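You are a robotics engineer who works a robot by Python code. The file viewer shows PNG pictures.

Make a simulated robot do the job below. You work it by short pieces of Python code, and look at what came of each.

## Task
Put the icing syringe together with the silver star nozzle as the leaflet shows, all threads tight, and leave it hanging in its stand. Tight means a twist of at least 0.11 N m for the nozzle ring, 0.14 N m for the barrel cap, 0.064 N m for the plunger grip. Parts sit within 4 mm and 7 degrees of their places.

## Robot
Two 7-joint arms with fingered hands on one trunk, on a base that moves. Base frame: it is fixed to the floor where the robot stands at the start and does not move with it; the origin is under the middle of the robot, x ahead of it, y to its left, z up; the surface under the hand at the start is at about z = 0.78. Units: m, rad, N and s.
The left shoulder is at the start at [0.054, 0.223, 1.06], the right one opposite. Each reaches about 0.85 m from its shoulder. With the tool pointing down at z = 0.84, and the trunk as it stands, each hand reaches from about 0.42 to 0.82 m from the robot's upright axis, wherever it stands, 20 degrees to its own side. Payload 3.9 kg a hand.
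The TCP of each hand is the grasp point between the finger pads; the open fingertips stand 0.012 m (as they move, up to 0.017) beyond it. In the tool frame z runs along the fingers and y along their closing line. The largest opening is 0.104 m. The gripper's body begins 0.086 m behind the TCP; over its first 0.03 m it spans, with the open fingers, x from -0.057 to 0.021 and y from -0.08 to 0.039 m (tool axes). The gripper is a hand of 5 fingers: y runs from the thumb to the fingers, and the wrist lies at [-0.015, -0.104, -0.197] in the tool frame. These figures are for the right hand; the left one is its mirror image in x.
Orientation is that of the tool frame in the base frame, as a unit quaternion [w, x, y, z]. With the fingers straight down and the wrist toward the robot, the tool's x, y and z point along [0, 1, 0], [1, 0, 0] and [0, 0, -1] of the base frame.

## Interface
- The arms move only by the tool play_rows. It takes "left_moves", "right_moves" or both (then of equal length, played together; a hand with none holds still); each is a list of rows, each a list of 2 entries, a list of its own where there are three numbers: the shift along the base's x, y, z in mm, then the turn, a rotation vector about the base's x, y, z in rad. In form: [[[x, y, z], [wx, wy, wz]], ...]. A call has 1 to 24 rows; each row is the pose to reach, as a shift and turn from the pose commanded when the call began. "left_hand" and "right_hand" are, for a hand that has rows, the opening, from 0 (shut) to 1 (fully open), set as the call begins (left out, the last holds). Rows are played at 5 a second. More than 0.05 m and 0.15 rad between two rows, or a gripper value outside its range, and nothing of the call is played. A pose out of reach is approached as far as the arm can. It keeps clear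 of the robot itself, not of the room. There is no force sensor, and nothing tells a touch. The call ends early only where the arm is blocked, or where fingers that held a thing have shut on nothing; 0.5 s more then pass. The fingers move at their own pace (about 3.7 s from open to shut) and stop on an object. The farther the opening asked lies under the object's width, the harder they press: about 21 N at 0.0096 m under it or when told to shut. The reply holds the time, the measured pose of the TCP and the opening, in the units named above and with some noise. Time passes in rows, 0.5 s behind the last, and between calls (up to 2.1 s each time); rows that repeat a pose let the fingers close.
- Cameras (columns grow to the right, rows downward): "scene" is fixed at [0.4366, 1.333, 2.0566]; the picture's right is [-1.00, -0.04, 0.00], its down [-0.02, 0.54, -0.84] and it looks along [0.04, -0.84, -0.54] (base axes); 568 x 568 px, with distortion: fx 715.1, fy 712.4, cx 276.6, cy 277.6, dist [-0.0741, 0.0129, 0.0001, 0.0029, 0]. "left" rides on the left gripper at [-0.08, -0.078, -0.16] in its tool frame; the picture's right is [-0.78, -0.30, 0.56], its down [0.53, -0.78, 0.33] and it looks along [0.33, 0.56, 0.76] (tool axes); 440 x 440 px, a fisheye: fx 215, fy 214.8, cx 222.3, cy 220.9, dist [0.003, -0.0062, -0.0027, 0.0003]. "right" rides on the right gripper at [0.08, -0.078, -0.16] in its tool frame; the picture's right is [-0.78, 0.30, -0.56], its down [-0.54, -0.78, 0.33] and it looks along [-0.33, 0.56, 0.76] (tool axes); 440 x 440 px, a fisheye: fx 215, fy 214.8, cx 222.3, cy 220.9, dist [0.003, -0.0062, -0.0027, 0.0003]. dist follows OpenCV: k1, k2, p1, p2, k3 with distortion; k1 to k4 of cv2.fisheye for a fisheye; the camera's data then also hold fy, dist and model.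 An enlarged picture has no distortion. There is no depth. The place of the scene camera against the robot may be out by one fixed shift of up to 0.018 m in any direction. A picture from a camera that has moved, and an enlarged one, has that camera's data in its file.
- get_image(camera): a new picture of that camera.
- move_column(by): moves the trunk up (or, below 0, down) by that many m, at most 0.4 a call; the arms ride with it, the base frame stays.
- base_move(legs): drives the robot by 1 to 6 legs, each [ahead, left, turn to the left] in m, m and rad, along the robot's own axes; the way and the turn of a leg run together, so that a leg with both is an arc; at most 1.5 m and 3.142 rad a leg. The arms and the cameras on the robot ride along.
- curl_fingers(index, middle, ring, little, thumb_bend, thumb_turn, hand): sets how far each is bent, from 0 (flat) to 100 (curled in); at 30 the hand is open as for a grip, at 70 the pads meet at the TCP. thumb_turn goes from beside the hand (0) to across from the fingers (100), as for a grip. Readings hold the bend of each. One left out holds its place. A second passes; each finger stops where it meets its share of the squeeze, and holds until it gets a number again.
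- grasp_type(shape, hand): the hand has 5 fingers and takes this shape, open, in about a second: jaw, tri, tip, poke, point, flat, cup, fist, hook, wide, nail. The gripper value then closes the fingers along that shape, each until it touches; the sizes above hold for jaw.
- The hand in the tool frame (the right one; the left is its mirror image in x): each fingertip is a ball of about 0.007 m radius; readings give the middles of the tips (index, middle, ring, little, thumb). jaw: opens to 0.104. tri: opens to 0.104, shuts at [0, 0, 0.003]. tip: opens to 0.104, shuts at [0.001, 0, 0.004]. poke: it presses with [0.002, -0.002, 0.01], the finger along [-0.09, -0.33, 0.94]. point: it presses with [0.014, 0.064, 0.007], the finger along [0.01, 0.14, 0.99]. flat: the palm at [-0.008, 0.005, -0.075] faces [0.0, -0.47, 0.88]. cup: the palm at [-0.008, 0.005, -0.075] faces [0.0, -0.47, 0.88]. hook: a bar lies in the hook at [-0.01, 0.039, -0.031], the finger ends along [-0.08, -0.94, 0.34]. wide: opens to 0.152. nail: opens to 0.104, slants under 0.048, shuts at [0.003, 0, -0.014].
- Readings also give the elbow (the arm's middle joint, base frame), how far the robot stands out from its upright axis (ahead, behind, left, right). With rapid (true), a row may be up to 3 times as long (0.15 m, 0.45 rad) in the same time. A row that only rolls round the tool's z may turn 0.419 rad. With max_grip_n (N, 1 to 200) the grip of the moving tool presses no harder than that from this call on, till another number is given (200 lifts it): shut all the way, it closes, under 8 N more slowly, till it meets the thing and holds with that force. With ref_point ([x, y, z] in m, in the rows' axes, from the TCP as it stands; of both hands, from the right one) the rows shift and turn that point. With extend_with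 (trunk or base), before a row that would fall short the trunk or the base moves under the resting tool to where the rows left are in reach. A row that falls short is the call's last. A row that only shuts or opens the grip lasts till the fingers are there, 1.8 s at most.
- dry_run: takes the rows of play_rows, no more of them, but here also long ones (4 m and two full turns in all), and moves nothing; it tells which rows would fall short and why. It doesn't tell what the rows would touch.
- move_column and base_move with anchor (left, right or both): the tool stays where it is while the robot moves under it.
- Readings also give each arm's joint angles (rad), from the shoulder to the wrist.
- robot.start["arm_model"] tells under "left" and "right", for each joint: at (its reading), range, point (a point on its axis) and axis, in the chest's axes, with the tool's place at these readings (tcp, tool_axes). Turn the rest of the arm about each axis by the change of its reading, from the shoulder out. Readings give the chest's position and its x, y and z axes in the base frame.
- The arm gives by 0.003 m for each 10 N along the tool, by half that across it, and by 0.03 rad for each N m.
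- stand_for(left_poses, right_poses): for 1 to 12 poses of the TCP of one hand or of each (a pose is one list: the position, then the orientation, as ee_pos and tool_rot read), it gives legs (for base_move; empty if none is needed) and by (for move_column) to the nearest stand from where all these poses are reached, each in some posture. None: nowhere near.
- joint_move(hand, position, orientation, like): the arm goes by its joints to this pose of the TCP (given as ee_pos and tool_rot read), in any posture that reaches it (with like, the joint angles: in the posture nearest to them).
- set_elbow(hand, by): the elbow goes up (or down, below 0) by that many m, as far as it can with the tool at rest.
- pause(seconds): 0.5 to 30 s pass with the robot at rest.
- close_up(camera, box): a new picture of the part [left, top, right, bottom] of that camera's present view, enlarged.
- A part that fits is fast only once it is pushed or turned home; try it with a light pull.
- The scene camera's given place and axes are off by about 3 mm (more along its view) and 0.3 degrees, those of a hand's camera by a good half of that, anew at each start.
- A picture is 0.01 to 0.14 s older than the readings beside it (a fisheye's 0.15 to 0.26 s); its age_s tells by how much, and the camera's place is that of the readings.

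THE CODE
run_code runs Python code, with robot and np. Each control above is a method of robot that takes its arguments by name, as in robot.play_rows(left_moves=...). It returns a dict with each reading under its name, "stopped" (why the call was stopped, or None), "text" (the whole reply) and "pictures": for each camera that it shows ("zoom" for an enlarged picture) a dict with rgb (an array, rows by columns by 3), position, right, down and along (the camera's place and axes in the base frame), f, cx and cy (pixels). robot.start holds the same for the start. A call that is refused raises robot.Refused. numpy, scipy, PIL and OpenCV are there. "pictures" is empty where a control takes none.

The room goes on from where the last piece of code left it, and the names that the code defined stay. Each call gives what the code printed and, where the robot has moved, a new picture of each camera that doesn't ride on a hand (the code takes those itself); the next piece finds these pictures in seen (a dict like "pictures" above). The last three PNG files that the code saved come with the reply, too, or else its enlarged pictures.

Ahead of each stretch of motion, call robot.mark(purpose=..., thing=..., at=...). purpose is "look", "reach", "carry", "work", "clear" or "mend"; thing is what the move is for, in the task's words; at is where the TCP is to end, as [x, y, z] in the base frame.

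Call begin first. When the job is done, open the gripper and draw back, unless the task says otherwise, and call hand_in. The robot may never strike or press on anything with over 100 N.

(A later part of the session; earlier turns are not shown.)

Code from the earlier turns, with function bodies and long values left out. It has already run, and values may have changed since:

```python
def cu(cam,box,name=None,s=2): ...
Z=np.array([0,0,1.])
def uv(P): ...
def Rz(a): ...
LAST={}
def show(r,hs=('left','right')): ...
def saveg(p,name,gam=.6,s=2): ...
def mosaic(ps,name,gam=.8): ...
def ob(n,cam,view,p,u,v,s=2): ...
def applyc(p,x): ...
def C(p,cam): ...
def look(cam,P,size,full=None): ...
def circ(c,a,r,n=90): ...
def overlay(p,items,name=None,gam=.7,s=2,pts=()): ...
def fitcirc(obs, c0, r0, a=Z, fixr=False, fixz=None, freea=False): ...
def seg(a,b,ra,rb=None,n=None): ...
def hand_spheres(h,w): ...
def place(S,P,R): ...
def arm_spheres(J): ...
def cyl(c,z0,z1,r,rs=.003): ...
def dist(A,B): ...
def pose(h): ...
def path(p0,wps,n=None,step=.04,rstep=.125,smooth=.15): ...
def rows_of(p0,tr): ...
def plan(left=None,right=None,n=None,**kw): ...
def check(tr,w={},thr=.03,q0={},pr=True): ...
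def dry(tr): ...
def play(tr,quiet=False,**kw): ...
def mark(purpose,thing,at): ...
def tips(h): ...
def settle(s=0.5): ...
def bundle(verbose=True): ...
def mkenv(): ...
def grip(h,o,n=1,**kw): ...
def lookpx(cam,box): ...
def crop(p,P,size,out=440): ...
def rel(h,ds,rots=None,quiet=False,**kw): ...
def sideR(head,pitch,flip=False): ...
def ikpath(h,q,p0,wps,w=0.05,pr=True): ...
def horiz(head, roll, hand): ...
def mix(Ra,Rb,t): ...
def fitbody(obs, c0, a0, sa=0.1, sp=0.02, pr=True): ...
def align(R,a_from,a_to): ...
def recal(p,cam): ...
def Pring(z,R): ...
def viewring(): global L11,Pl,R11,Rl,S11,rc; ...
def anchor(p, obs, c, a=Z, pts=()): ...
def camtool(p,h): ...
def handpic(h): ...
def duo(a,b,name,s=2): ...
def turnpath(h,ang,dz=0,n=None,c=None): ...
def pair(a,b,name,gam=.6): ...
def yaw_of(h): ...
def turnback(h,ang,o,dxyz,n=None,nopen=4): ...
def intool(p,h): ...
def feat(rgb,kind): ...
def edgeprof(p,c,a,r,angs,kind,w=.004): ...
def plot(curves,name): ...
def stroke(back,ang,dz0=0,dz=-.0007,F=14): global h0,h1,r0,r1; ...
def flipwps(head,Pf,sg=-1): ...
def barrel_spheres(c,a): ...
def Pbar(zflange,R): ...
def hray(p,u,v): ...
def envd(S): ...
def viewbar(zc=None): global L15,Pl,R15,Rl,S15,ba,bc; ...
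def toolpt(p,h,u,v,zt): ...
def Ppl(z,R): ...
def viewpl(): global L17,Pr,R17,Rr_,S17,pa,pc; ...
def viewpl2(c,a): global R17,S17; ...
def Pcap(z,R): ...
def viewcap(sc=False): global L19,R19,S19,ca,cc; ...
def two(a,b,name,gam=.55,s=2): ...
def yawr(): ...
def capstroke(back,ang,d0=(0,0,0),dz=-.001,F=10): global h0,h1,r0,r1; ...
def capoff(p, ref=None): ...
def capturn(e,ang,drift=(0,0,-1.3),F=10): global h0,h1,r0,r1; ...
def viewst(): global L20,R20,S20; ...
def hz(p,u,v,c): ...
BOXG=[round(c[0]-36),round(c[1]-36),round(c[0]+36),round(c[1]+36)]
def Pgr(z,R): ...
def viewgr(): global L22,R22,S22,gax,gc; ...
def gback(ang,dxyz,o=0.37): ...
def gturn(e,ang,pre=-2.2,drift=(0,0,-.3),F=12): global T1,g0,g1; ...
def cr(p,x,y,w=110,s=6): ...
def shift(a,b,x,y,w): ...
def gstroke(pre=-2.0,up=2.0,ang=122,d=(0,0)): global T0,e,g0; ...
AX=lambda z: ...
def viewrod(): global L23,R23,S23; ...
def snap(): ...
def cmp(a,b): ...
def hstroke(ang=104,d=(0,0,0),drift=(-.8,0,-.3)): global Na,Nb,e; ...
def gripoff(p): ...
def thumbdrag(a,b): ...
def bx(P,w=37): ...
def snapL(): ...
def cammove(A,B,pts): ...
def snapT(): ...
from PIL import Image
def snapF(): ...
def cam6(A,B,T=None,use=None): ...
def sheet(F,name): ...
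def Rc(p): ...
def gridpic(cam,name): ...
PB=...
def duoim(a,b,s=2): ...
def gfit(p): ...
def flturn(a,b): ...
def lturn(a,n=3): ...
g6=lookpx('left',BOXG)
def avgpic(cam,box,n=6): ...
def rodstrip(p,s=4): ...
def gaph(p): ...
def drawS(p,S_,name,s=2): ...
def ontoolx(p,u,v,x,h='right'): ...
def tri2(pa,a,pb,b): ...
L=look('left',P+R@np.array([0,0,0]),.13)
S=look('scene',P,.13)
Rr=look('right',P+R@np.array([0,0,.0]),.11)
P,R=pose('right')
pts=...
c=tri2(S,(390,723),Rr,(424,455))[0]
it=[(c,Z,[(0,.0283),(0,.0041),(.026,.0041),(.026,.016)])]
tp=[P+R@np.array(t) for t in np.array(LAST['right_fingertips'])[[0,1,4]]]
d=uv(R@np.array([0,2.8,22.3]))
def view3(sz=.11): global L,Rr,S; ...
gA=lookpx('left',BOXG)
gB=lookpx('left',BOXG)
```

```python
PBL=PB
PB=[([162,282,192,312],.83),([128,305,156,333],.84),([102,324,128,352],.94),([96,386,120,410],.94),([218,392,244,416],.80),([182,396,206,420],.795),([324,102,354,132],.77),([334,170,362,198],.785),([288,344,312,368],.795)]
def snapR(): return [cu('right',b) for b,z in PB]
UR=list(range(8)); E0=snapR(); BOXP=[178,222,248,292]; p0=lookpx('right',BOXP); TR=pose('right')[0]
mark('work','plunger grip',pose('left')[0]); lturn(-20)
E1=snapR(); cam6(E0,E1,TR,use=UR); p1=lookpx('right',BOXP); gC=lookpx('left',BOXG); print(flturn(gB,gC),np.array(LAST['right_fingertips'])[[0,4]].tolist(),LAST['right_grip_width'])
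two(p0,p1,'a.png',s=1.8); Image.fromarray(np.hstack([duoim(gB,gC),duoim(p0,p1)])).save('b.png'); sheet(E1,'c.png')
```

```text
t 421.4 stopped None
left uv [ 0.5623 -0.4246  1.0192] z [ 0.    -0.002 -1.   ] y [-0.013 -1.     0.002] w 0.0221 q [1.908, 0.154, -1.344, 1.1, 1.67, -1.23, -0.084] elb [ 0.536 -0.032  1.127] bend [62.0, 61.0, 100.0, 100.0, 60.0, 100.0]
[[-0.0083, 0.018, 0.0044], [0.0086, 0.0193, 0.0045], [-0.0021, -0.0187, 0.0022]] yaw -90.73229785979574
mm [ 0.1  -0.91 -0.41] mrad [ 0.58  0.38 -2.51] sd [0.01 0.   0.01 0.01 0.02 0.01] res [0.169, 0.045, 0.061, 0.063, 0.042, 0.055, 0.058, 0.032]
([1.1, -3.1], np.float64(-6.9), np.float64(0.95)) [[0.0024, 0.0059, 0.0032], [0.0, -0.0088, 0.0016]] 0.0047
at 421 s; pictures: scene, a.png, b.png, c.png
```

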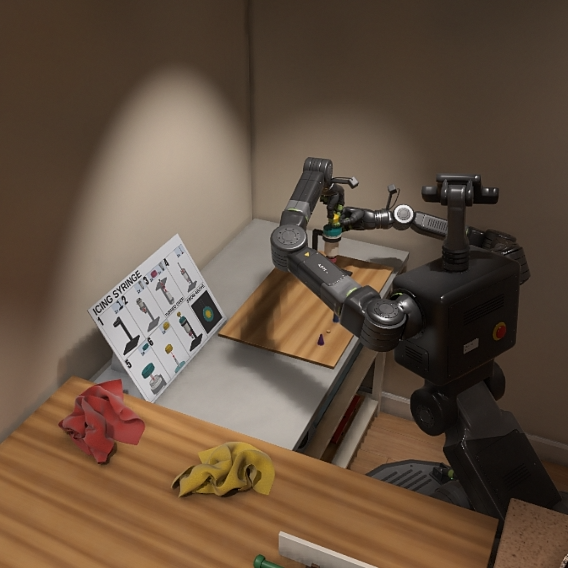

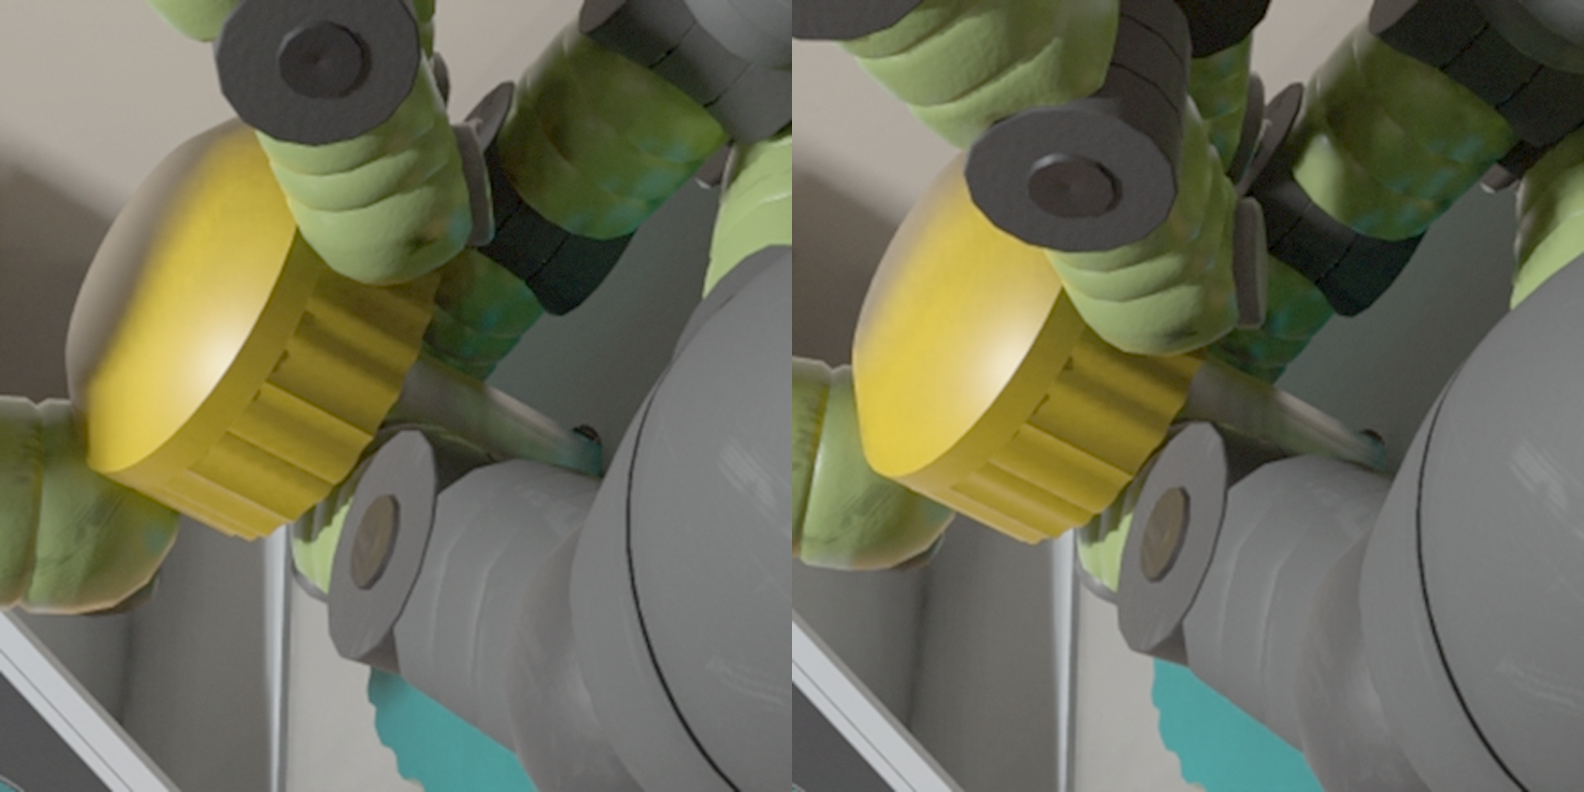

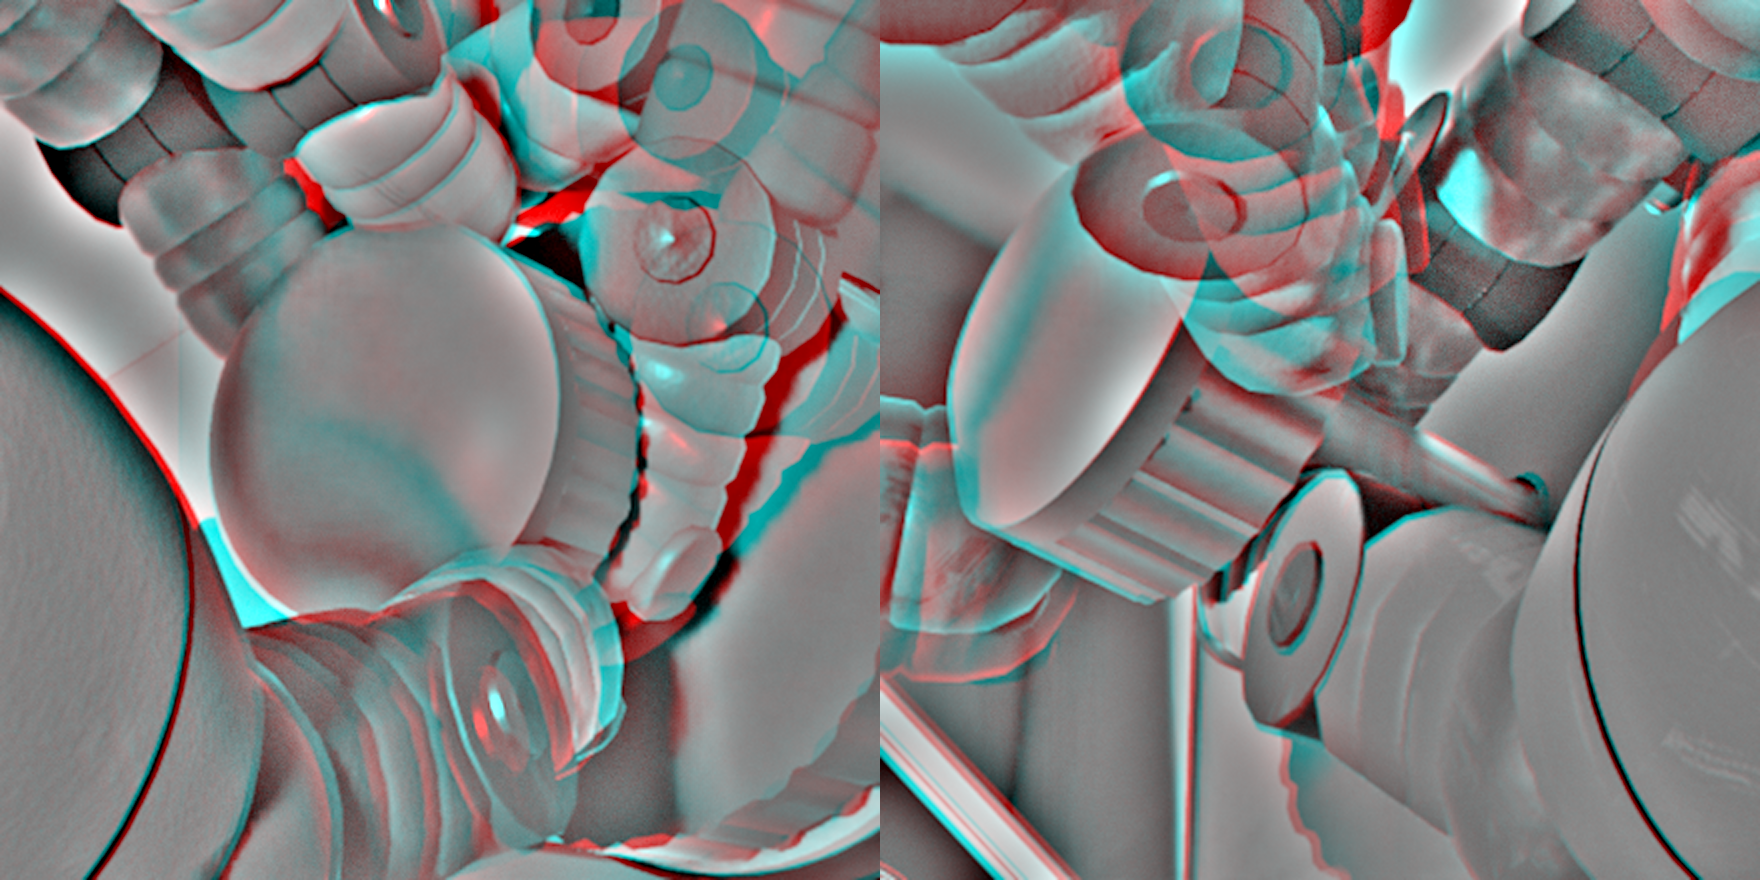

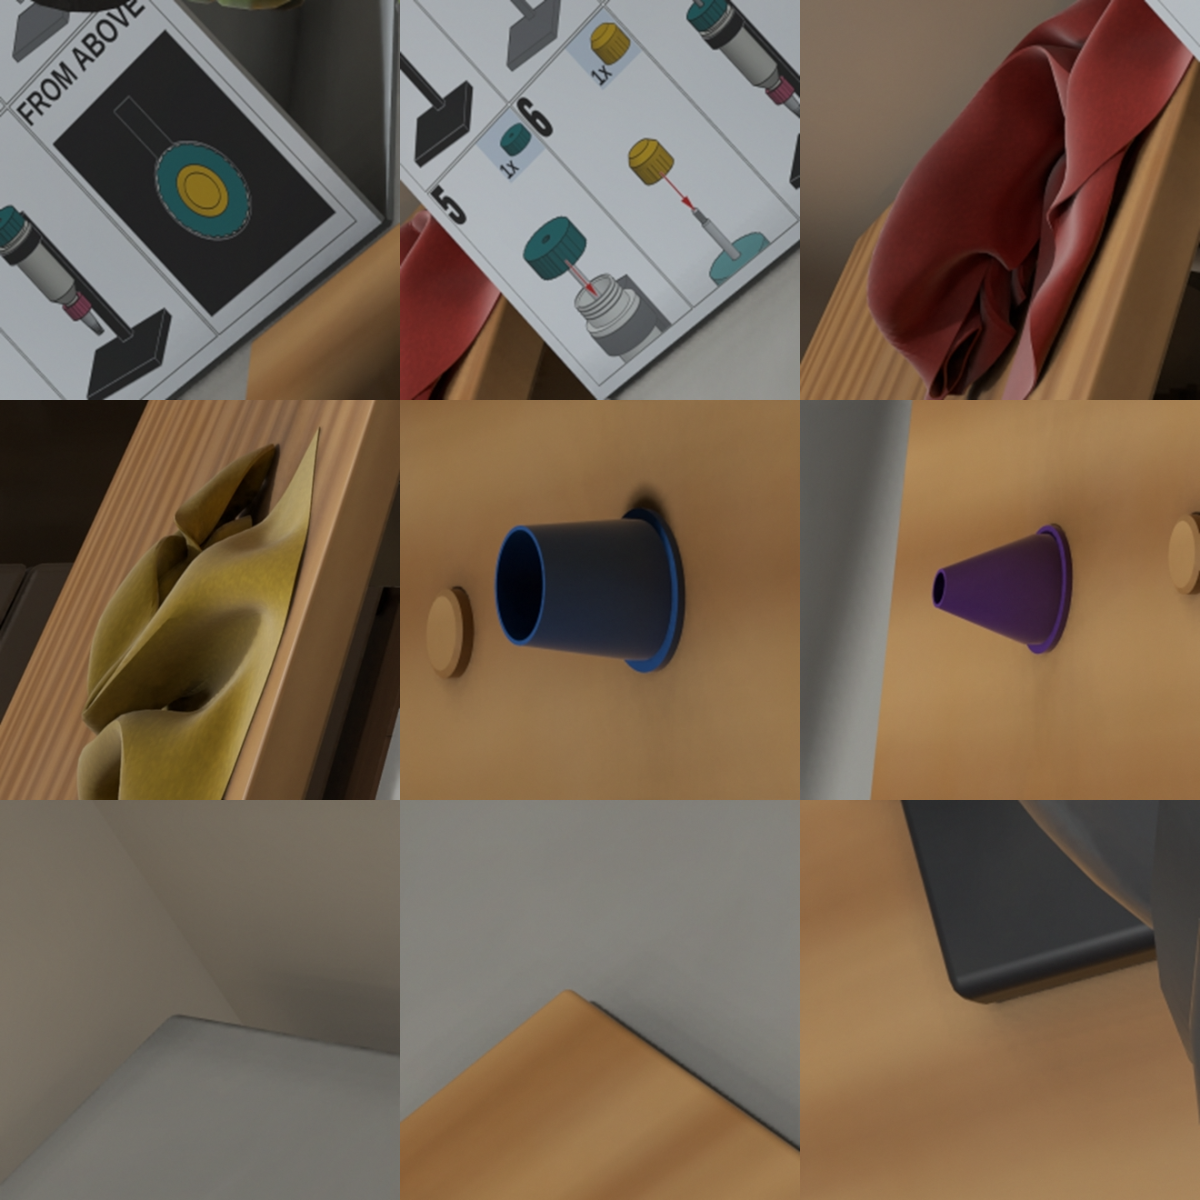

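```python
lturn(-15)
E2=snapR(); cam6(E0,E2,TR,use=UR[1:]); p2=lookpx('right',BOXP); gD=lookpx('left',BOXG); print(flturn(gC,gD),np.array(LAST['right_fingertips'])[[0,4]].tolist(),LAST['right_grip_width'])
two(p1,p2,'a.png',s=1.8); Image.fromarray(np.hstack([duoim(gC,gD),duoim(p0,p2)])).save('b.png'); gridpic('left','c.png');
```

```text
t 422.4 stopped None
left uv [ 0.562  -0.4246  1.0189] z [-0.002 -0.008 -1.   ] y [-0.27  -0.963  0.008] w 0.022 q [1.871, 0.101, -1.262, 0.948, 1.78, -1.325, -0.443] elb [ 0.532 -0.049  1.115] bend [62.0, 61.0, 100.0, 100.0, 59.0, 100.0]
[[-0.0083, 0.018, 0.0044], [0.0086, 0.0193, 0.0045], [0.0002, -0.0189, 0.0028]] yaw -105.66682771531516
mm [ 0.55  0.49 -0.76] mrad [ 0.18  1.16 -0.86] sd [0.01 0.   0.   0.01 0.02 0.01] res [0.053, 0.049, 0.068, 0.024, 0.109, 0.05, 0.03]
([-3.6, 0.4], np.float64(0.5), np.float64(0.87)) [[0.0024, 0.0059, 0.0032], [-0.0003, -0.0079, 0.0018]] 0.0046
at 422 s; pictures: scene, a.png, b.png, c.png
```

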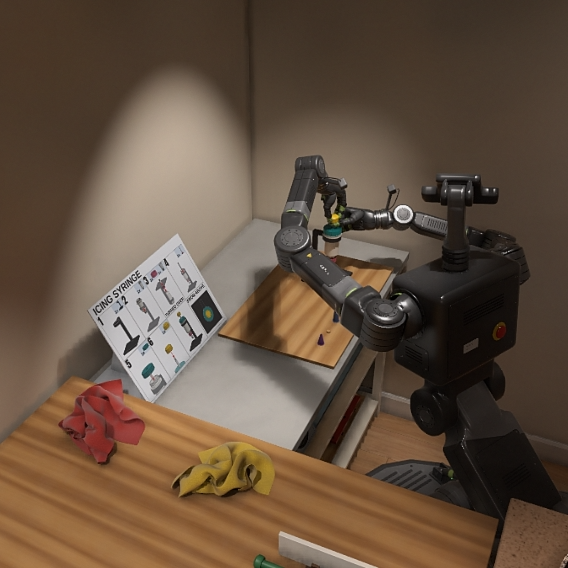

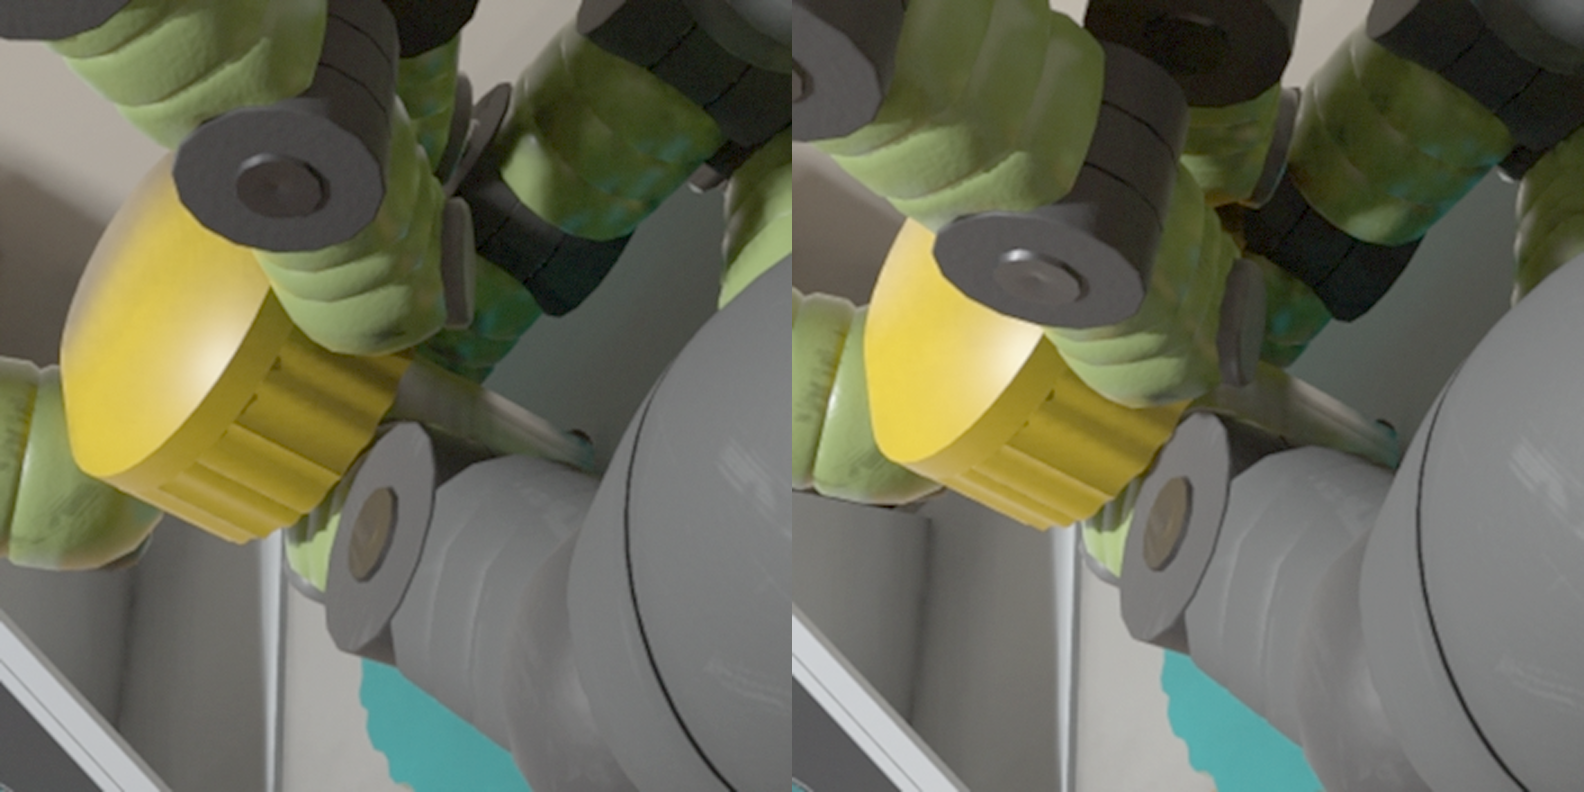

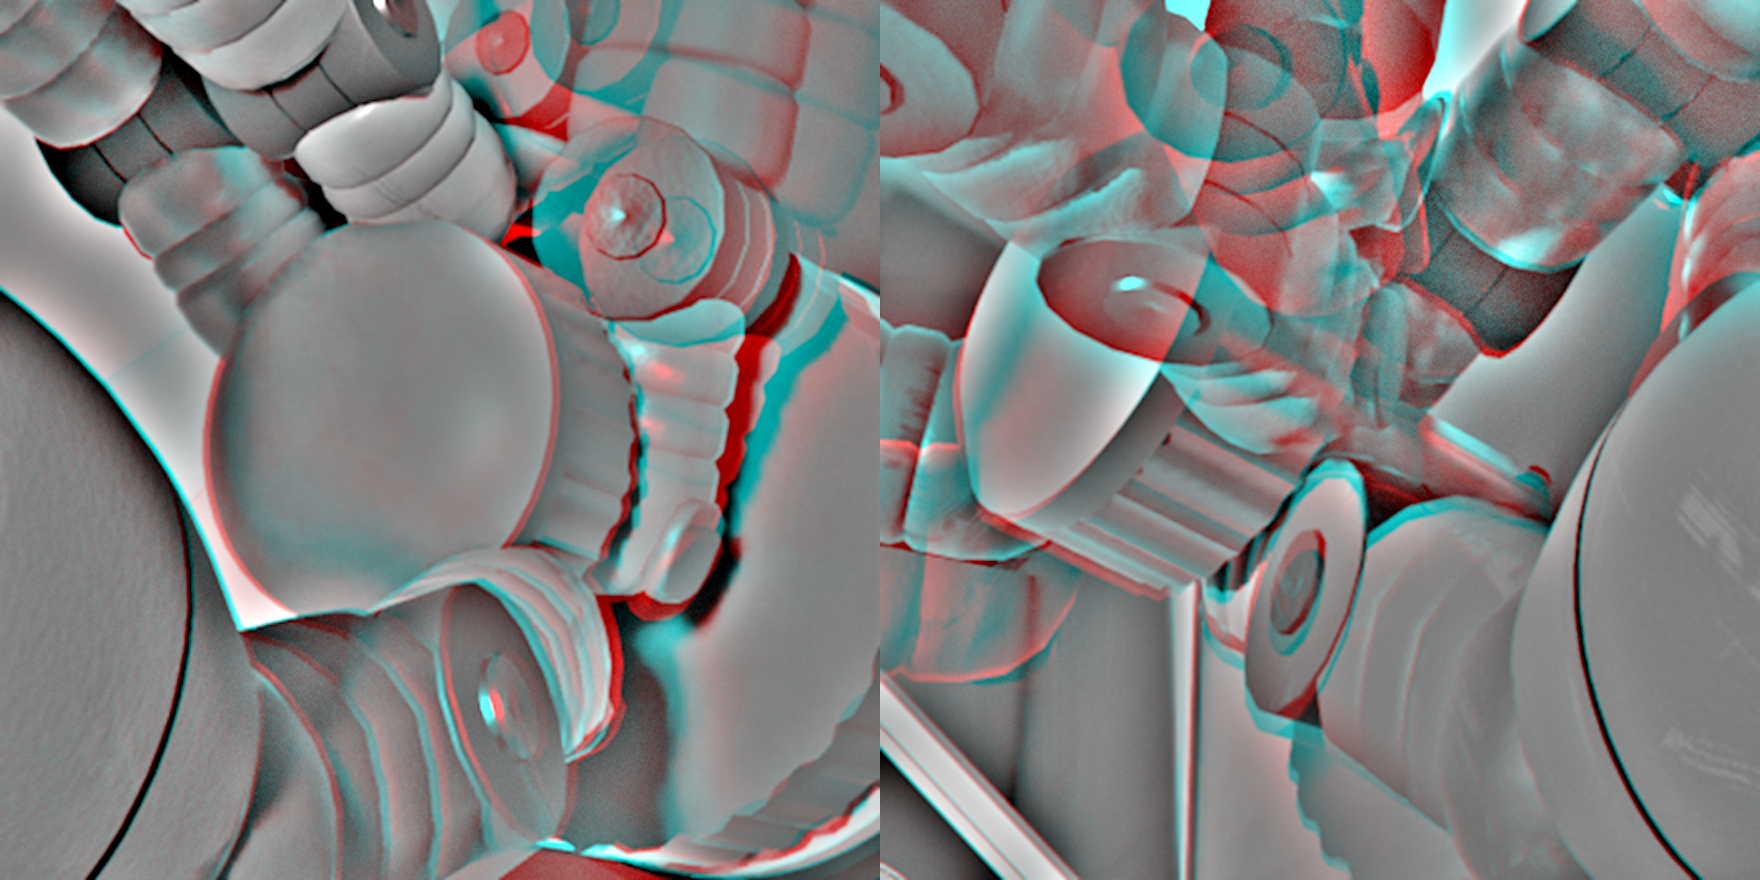

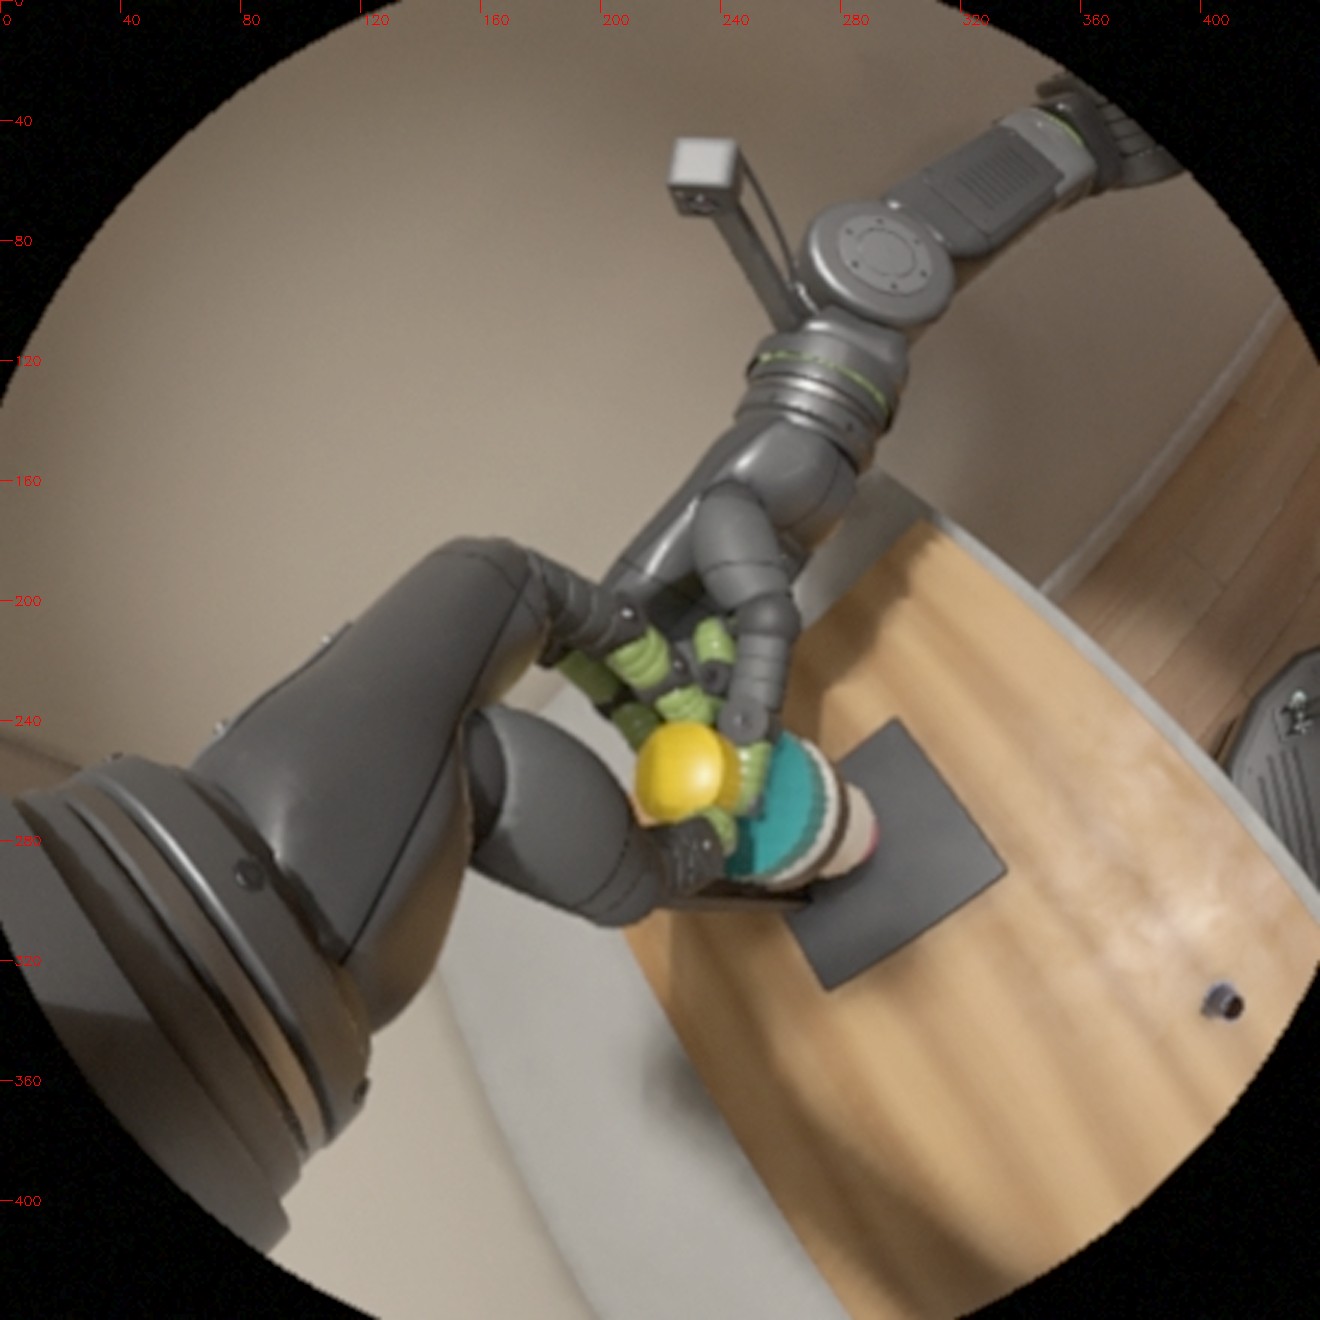

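```python
a=np.radians(-8)
r=rel('left',[(0,0,-1.5),(0,0,-3),(0,0,-3),(0,0,-3),(0,0,-3)],rots=[(0,0,a*t) for t in (.15,.5,1,1,1)]); print(yaw_of('left'),np.array(LAST['left_fingertips'])[[0,1,4]].tolist())
PBR=PB
E3=snapR(); cam6(E0,E3,TR,use=UR[1:]); p3=lookpx('right',BOXP); gE=lookpx('left',BOXG); print(flturn(gD,gE),np.array(LAST['right_fingertips'])[[0,4]].tolist(),LAST['right_grip_width'])
two(p2,p3,'a.png',s=1.8); Image.fromarray(np.hstack([duoim(gD,gE),duoim(p2,p3)])).save('b.png')
PBL=[([394,320,418,344],.805),([298,158,326,186],.78),([335,180,363,208],.78),([412,226,438,252],.15),([392,118,422,148],.02),([405,170,435,200],0.),([230,372,262,404],.785),([152,365,184,397],.77),([320,276,348,304],.795)]
PB=PBL; H0=snapF(); sheet(H0,'c.png'); qH0=LAST['left_joint angles']; TL=pose('left')[0]
```

```text
t 423.6 stopped None
left uv [ 0.5601 -0.4258  1.0163] z [-0.    -0.014 -1.   ] y [-0.403 -0.915  0.013] w 0.0218 q [1.861, 0.054, -1.223, 0.84, 1.826, -1.393, -0.641] elb [ 0.524 -0.062  1.112] bend [62.0, 61.0, 100.0, 100.0, 62.0, 100.0]
-113.79719556034465 [[-0.0079, 0.0172, 0.004], [0.0084, 0.0192, 0.0043], [0.0025, -0.019, 0.0015]]
mm [ 0.67  1.16 -0.81] mrad [-0.53  0.63 -0.98] sd [0.01 0.   0.01 0.01 0.02 0.01] res [0.037, 0.039, 0.06, 0.029, 0.155, 0.052, 0.034]
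([-11.0, 1.3], np.float64(2.2), np.float64(0.88)) [[0.0024, 0.0059, 0.0032], [0.0008, -0.0069, 0.0021]] 0.0046
at 424 s; pictures: scene, a.png, b.png, c.png
```

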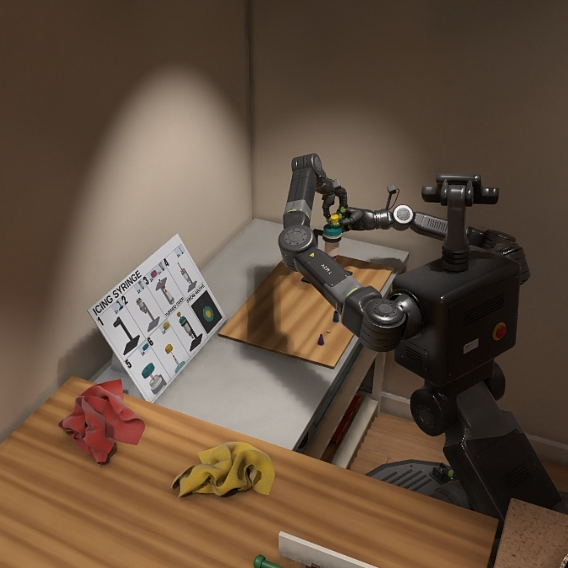

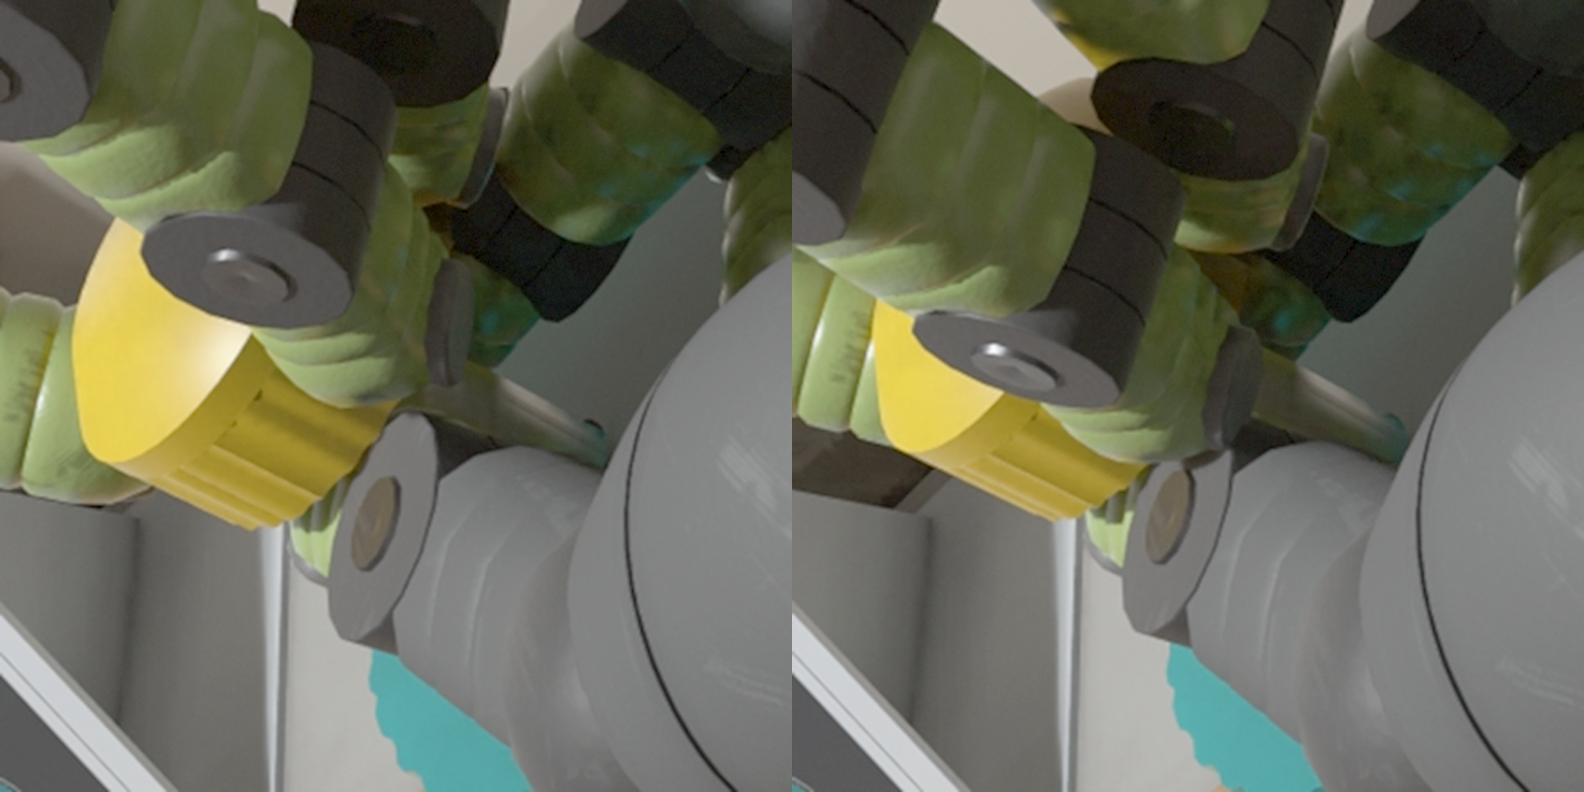

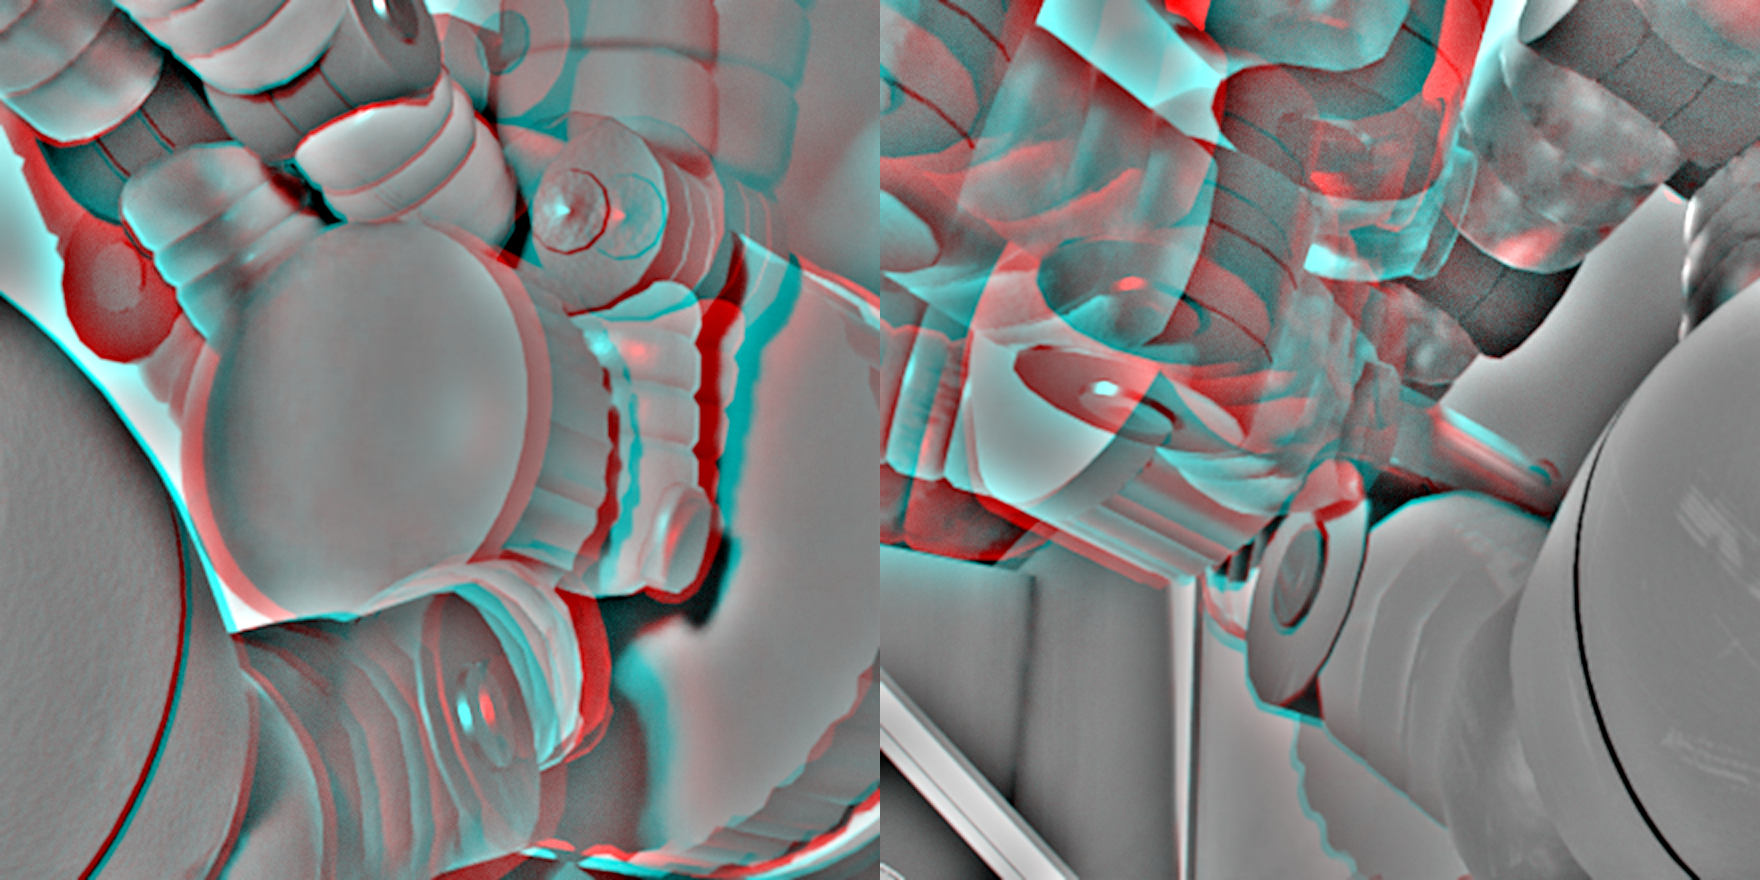

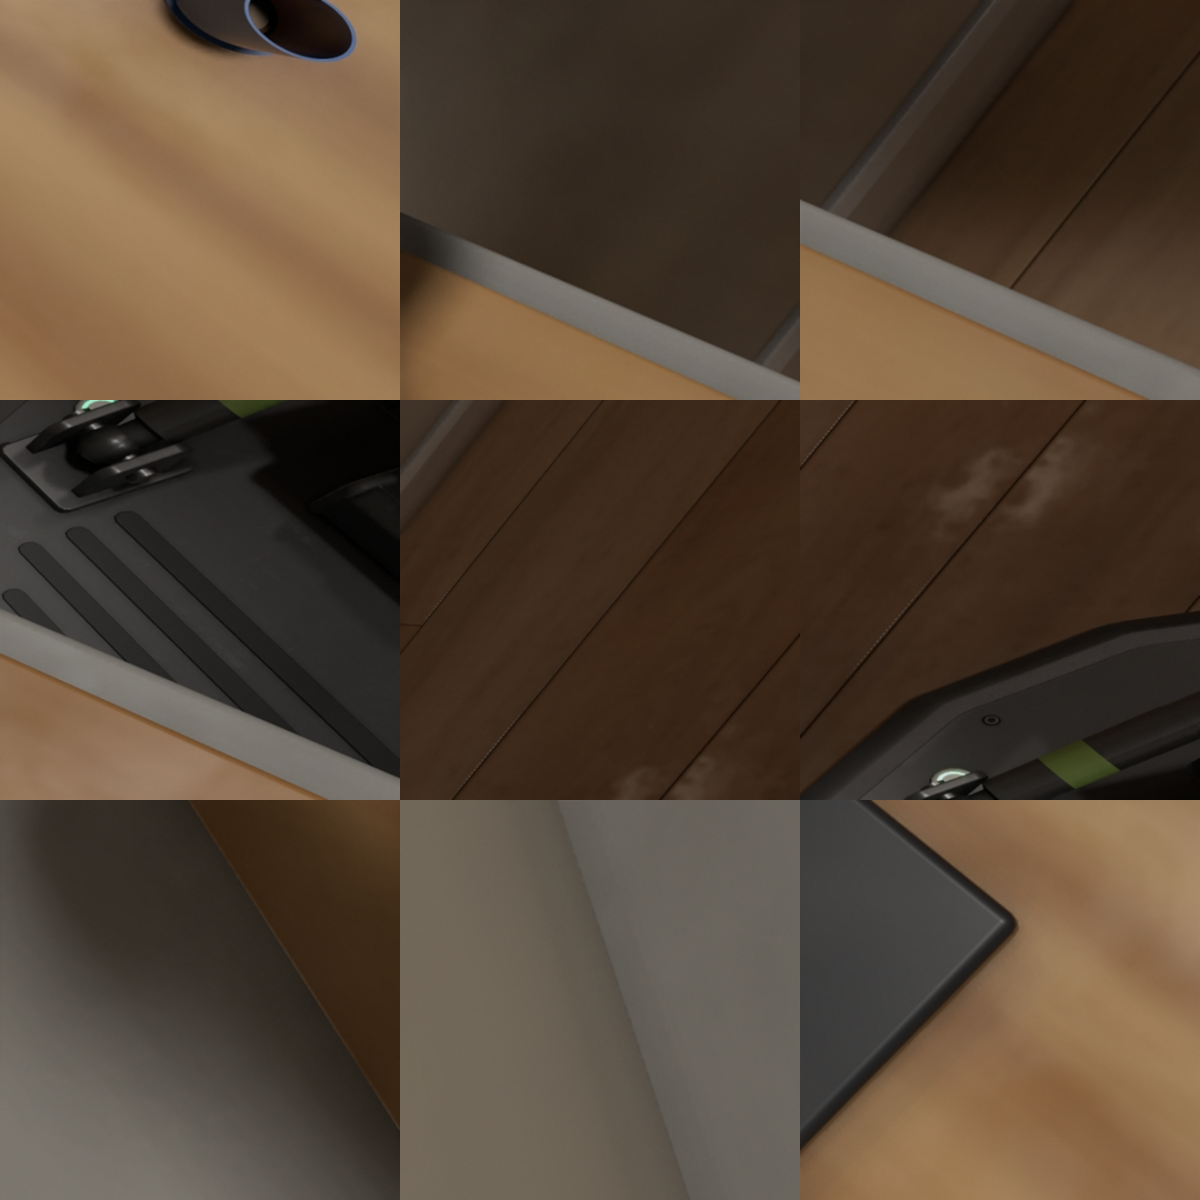

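```python
PBL=[([404,300,428,324],.805),([306,176,330,200],.78),([345,204,369,228],.78),([412,206,436,230],.15),([372,100,402,130],.01),([405,150,435,180],0.),([240,368,272,400],.785),([152,365,184,397],.77),([320,268,348,296],.795)]
PB=PBL; H0=snapF(); sheet(H0,'c.png')
P,R=pose('right'); mark('clear','plunger rod',P-R[:,2]*.1)
r=rel('right',[(0,0,0)]*2,right_hand=0.5)
PB=PBL; H1=snapF(); print('left'); cam6(H0,H1,TL,use=list(range(8)))
PB=PBR; E4=snapR(); print('right, each loaded state from free')
for E in (E0,E1,E2,E3): cam6(E4,E,TR,use=UR[1:])
gF=lookpx('left',BOXG); print(flturn(gE,gF)); p4=lookpx('right',BOXP); two(p3,p4,'a.png',s=1.8); drawS(look('left',P,.13),[],'b.png')
```

```text
t 425.8 stopped None
right uv [ 0.5624 -0.4282  0.9956] z [ 0.454  0.89  -0.037] y [ 0.888 -0.455 -0.071] w 0.0517 q [1.164, 0.822, -0.969, 1.663, 2.044, -0.393, 0.787] elb [ 0.081 -0.584  0.945] bend [50.0, 93.0, 95.0, 96.0, 50.0, 100.0]
left
mm [-0.36  0.15 -0.13] mrad [ 2.63 -1.15 -3.69] sd [0.   0.   0.   0.01 0.01 0.01] res [0.021, 0.026, 0.021, 0.043, 0.042, 0.049, 0.085, 0.05]
right, each loaded state from free
mm [0.77 2.56 0.03] mrad [ 1.67 -0.02  3.98] sd [0.01 0.01 0.01 0.01 0.02 0.01] res [0.036, 0.048, 0.091, 0.058, 0.16, 0.052, 0.041]
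mm [ 0.86  1.65 -0.32] mrad [2.17 0.33 1.56] sd [0.01 0.   0.01 0.01 0.02 0.01] res [0.048, 0.036, 0.077, 0.036, 0.152, 0.05, 0.033]
mm [ 1.31  3.05 -0.67] mrad [1.77 1.13 3.21] sd [0.01 0.01 0.01 0.01 0.02 0.01] res [0.062, 0.039, 0.104, 0.06, 0.123, 0.062, 0.048]
mm [ 1.43  3.71 -0.71] mrad [1.05 0.61 3.09] sd [0.01 0.   0.   0.01 0.02 0.01] res [0.047, 0.033, 0.109, 0.074, 0.059, 0.052, 0.056]
([0.0, 1.2], np.float64(1.2), np.float64(0.91))
at 426 s; pictures: scene, c.png, a.png, b.png
```

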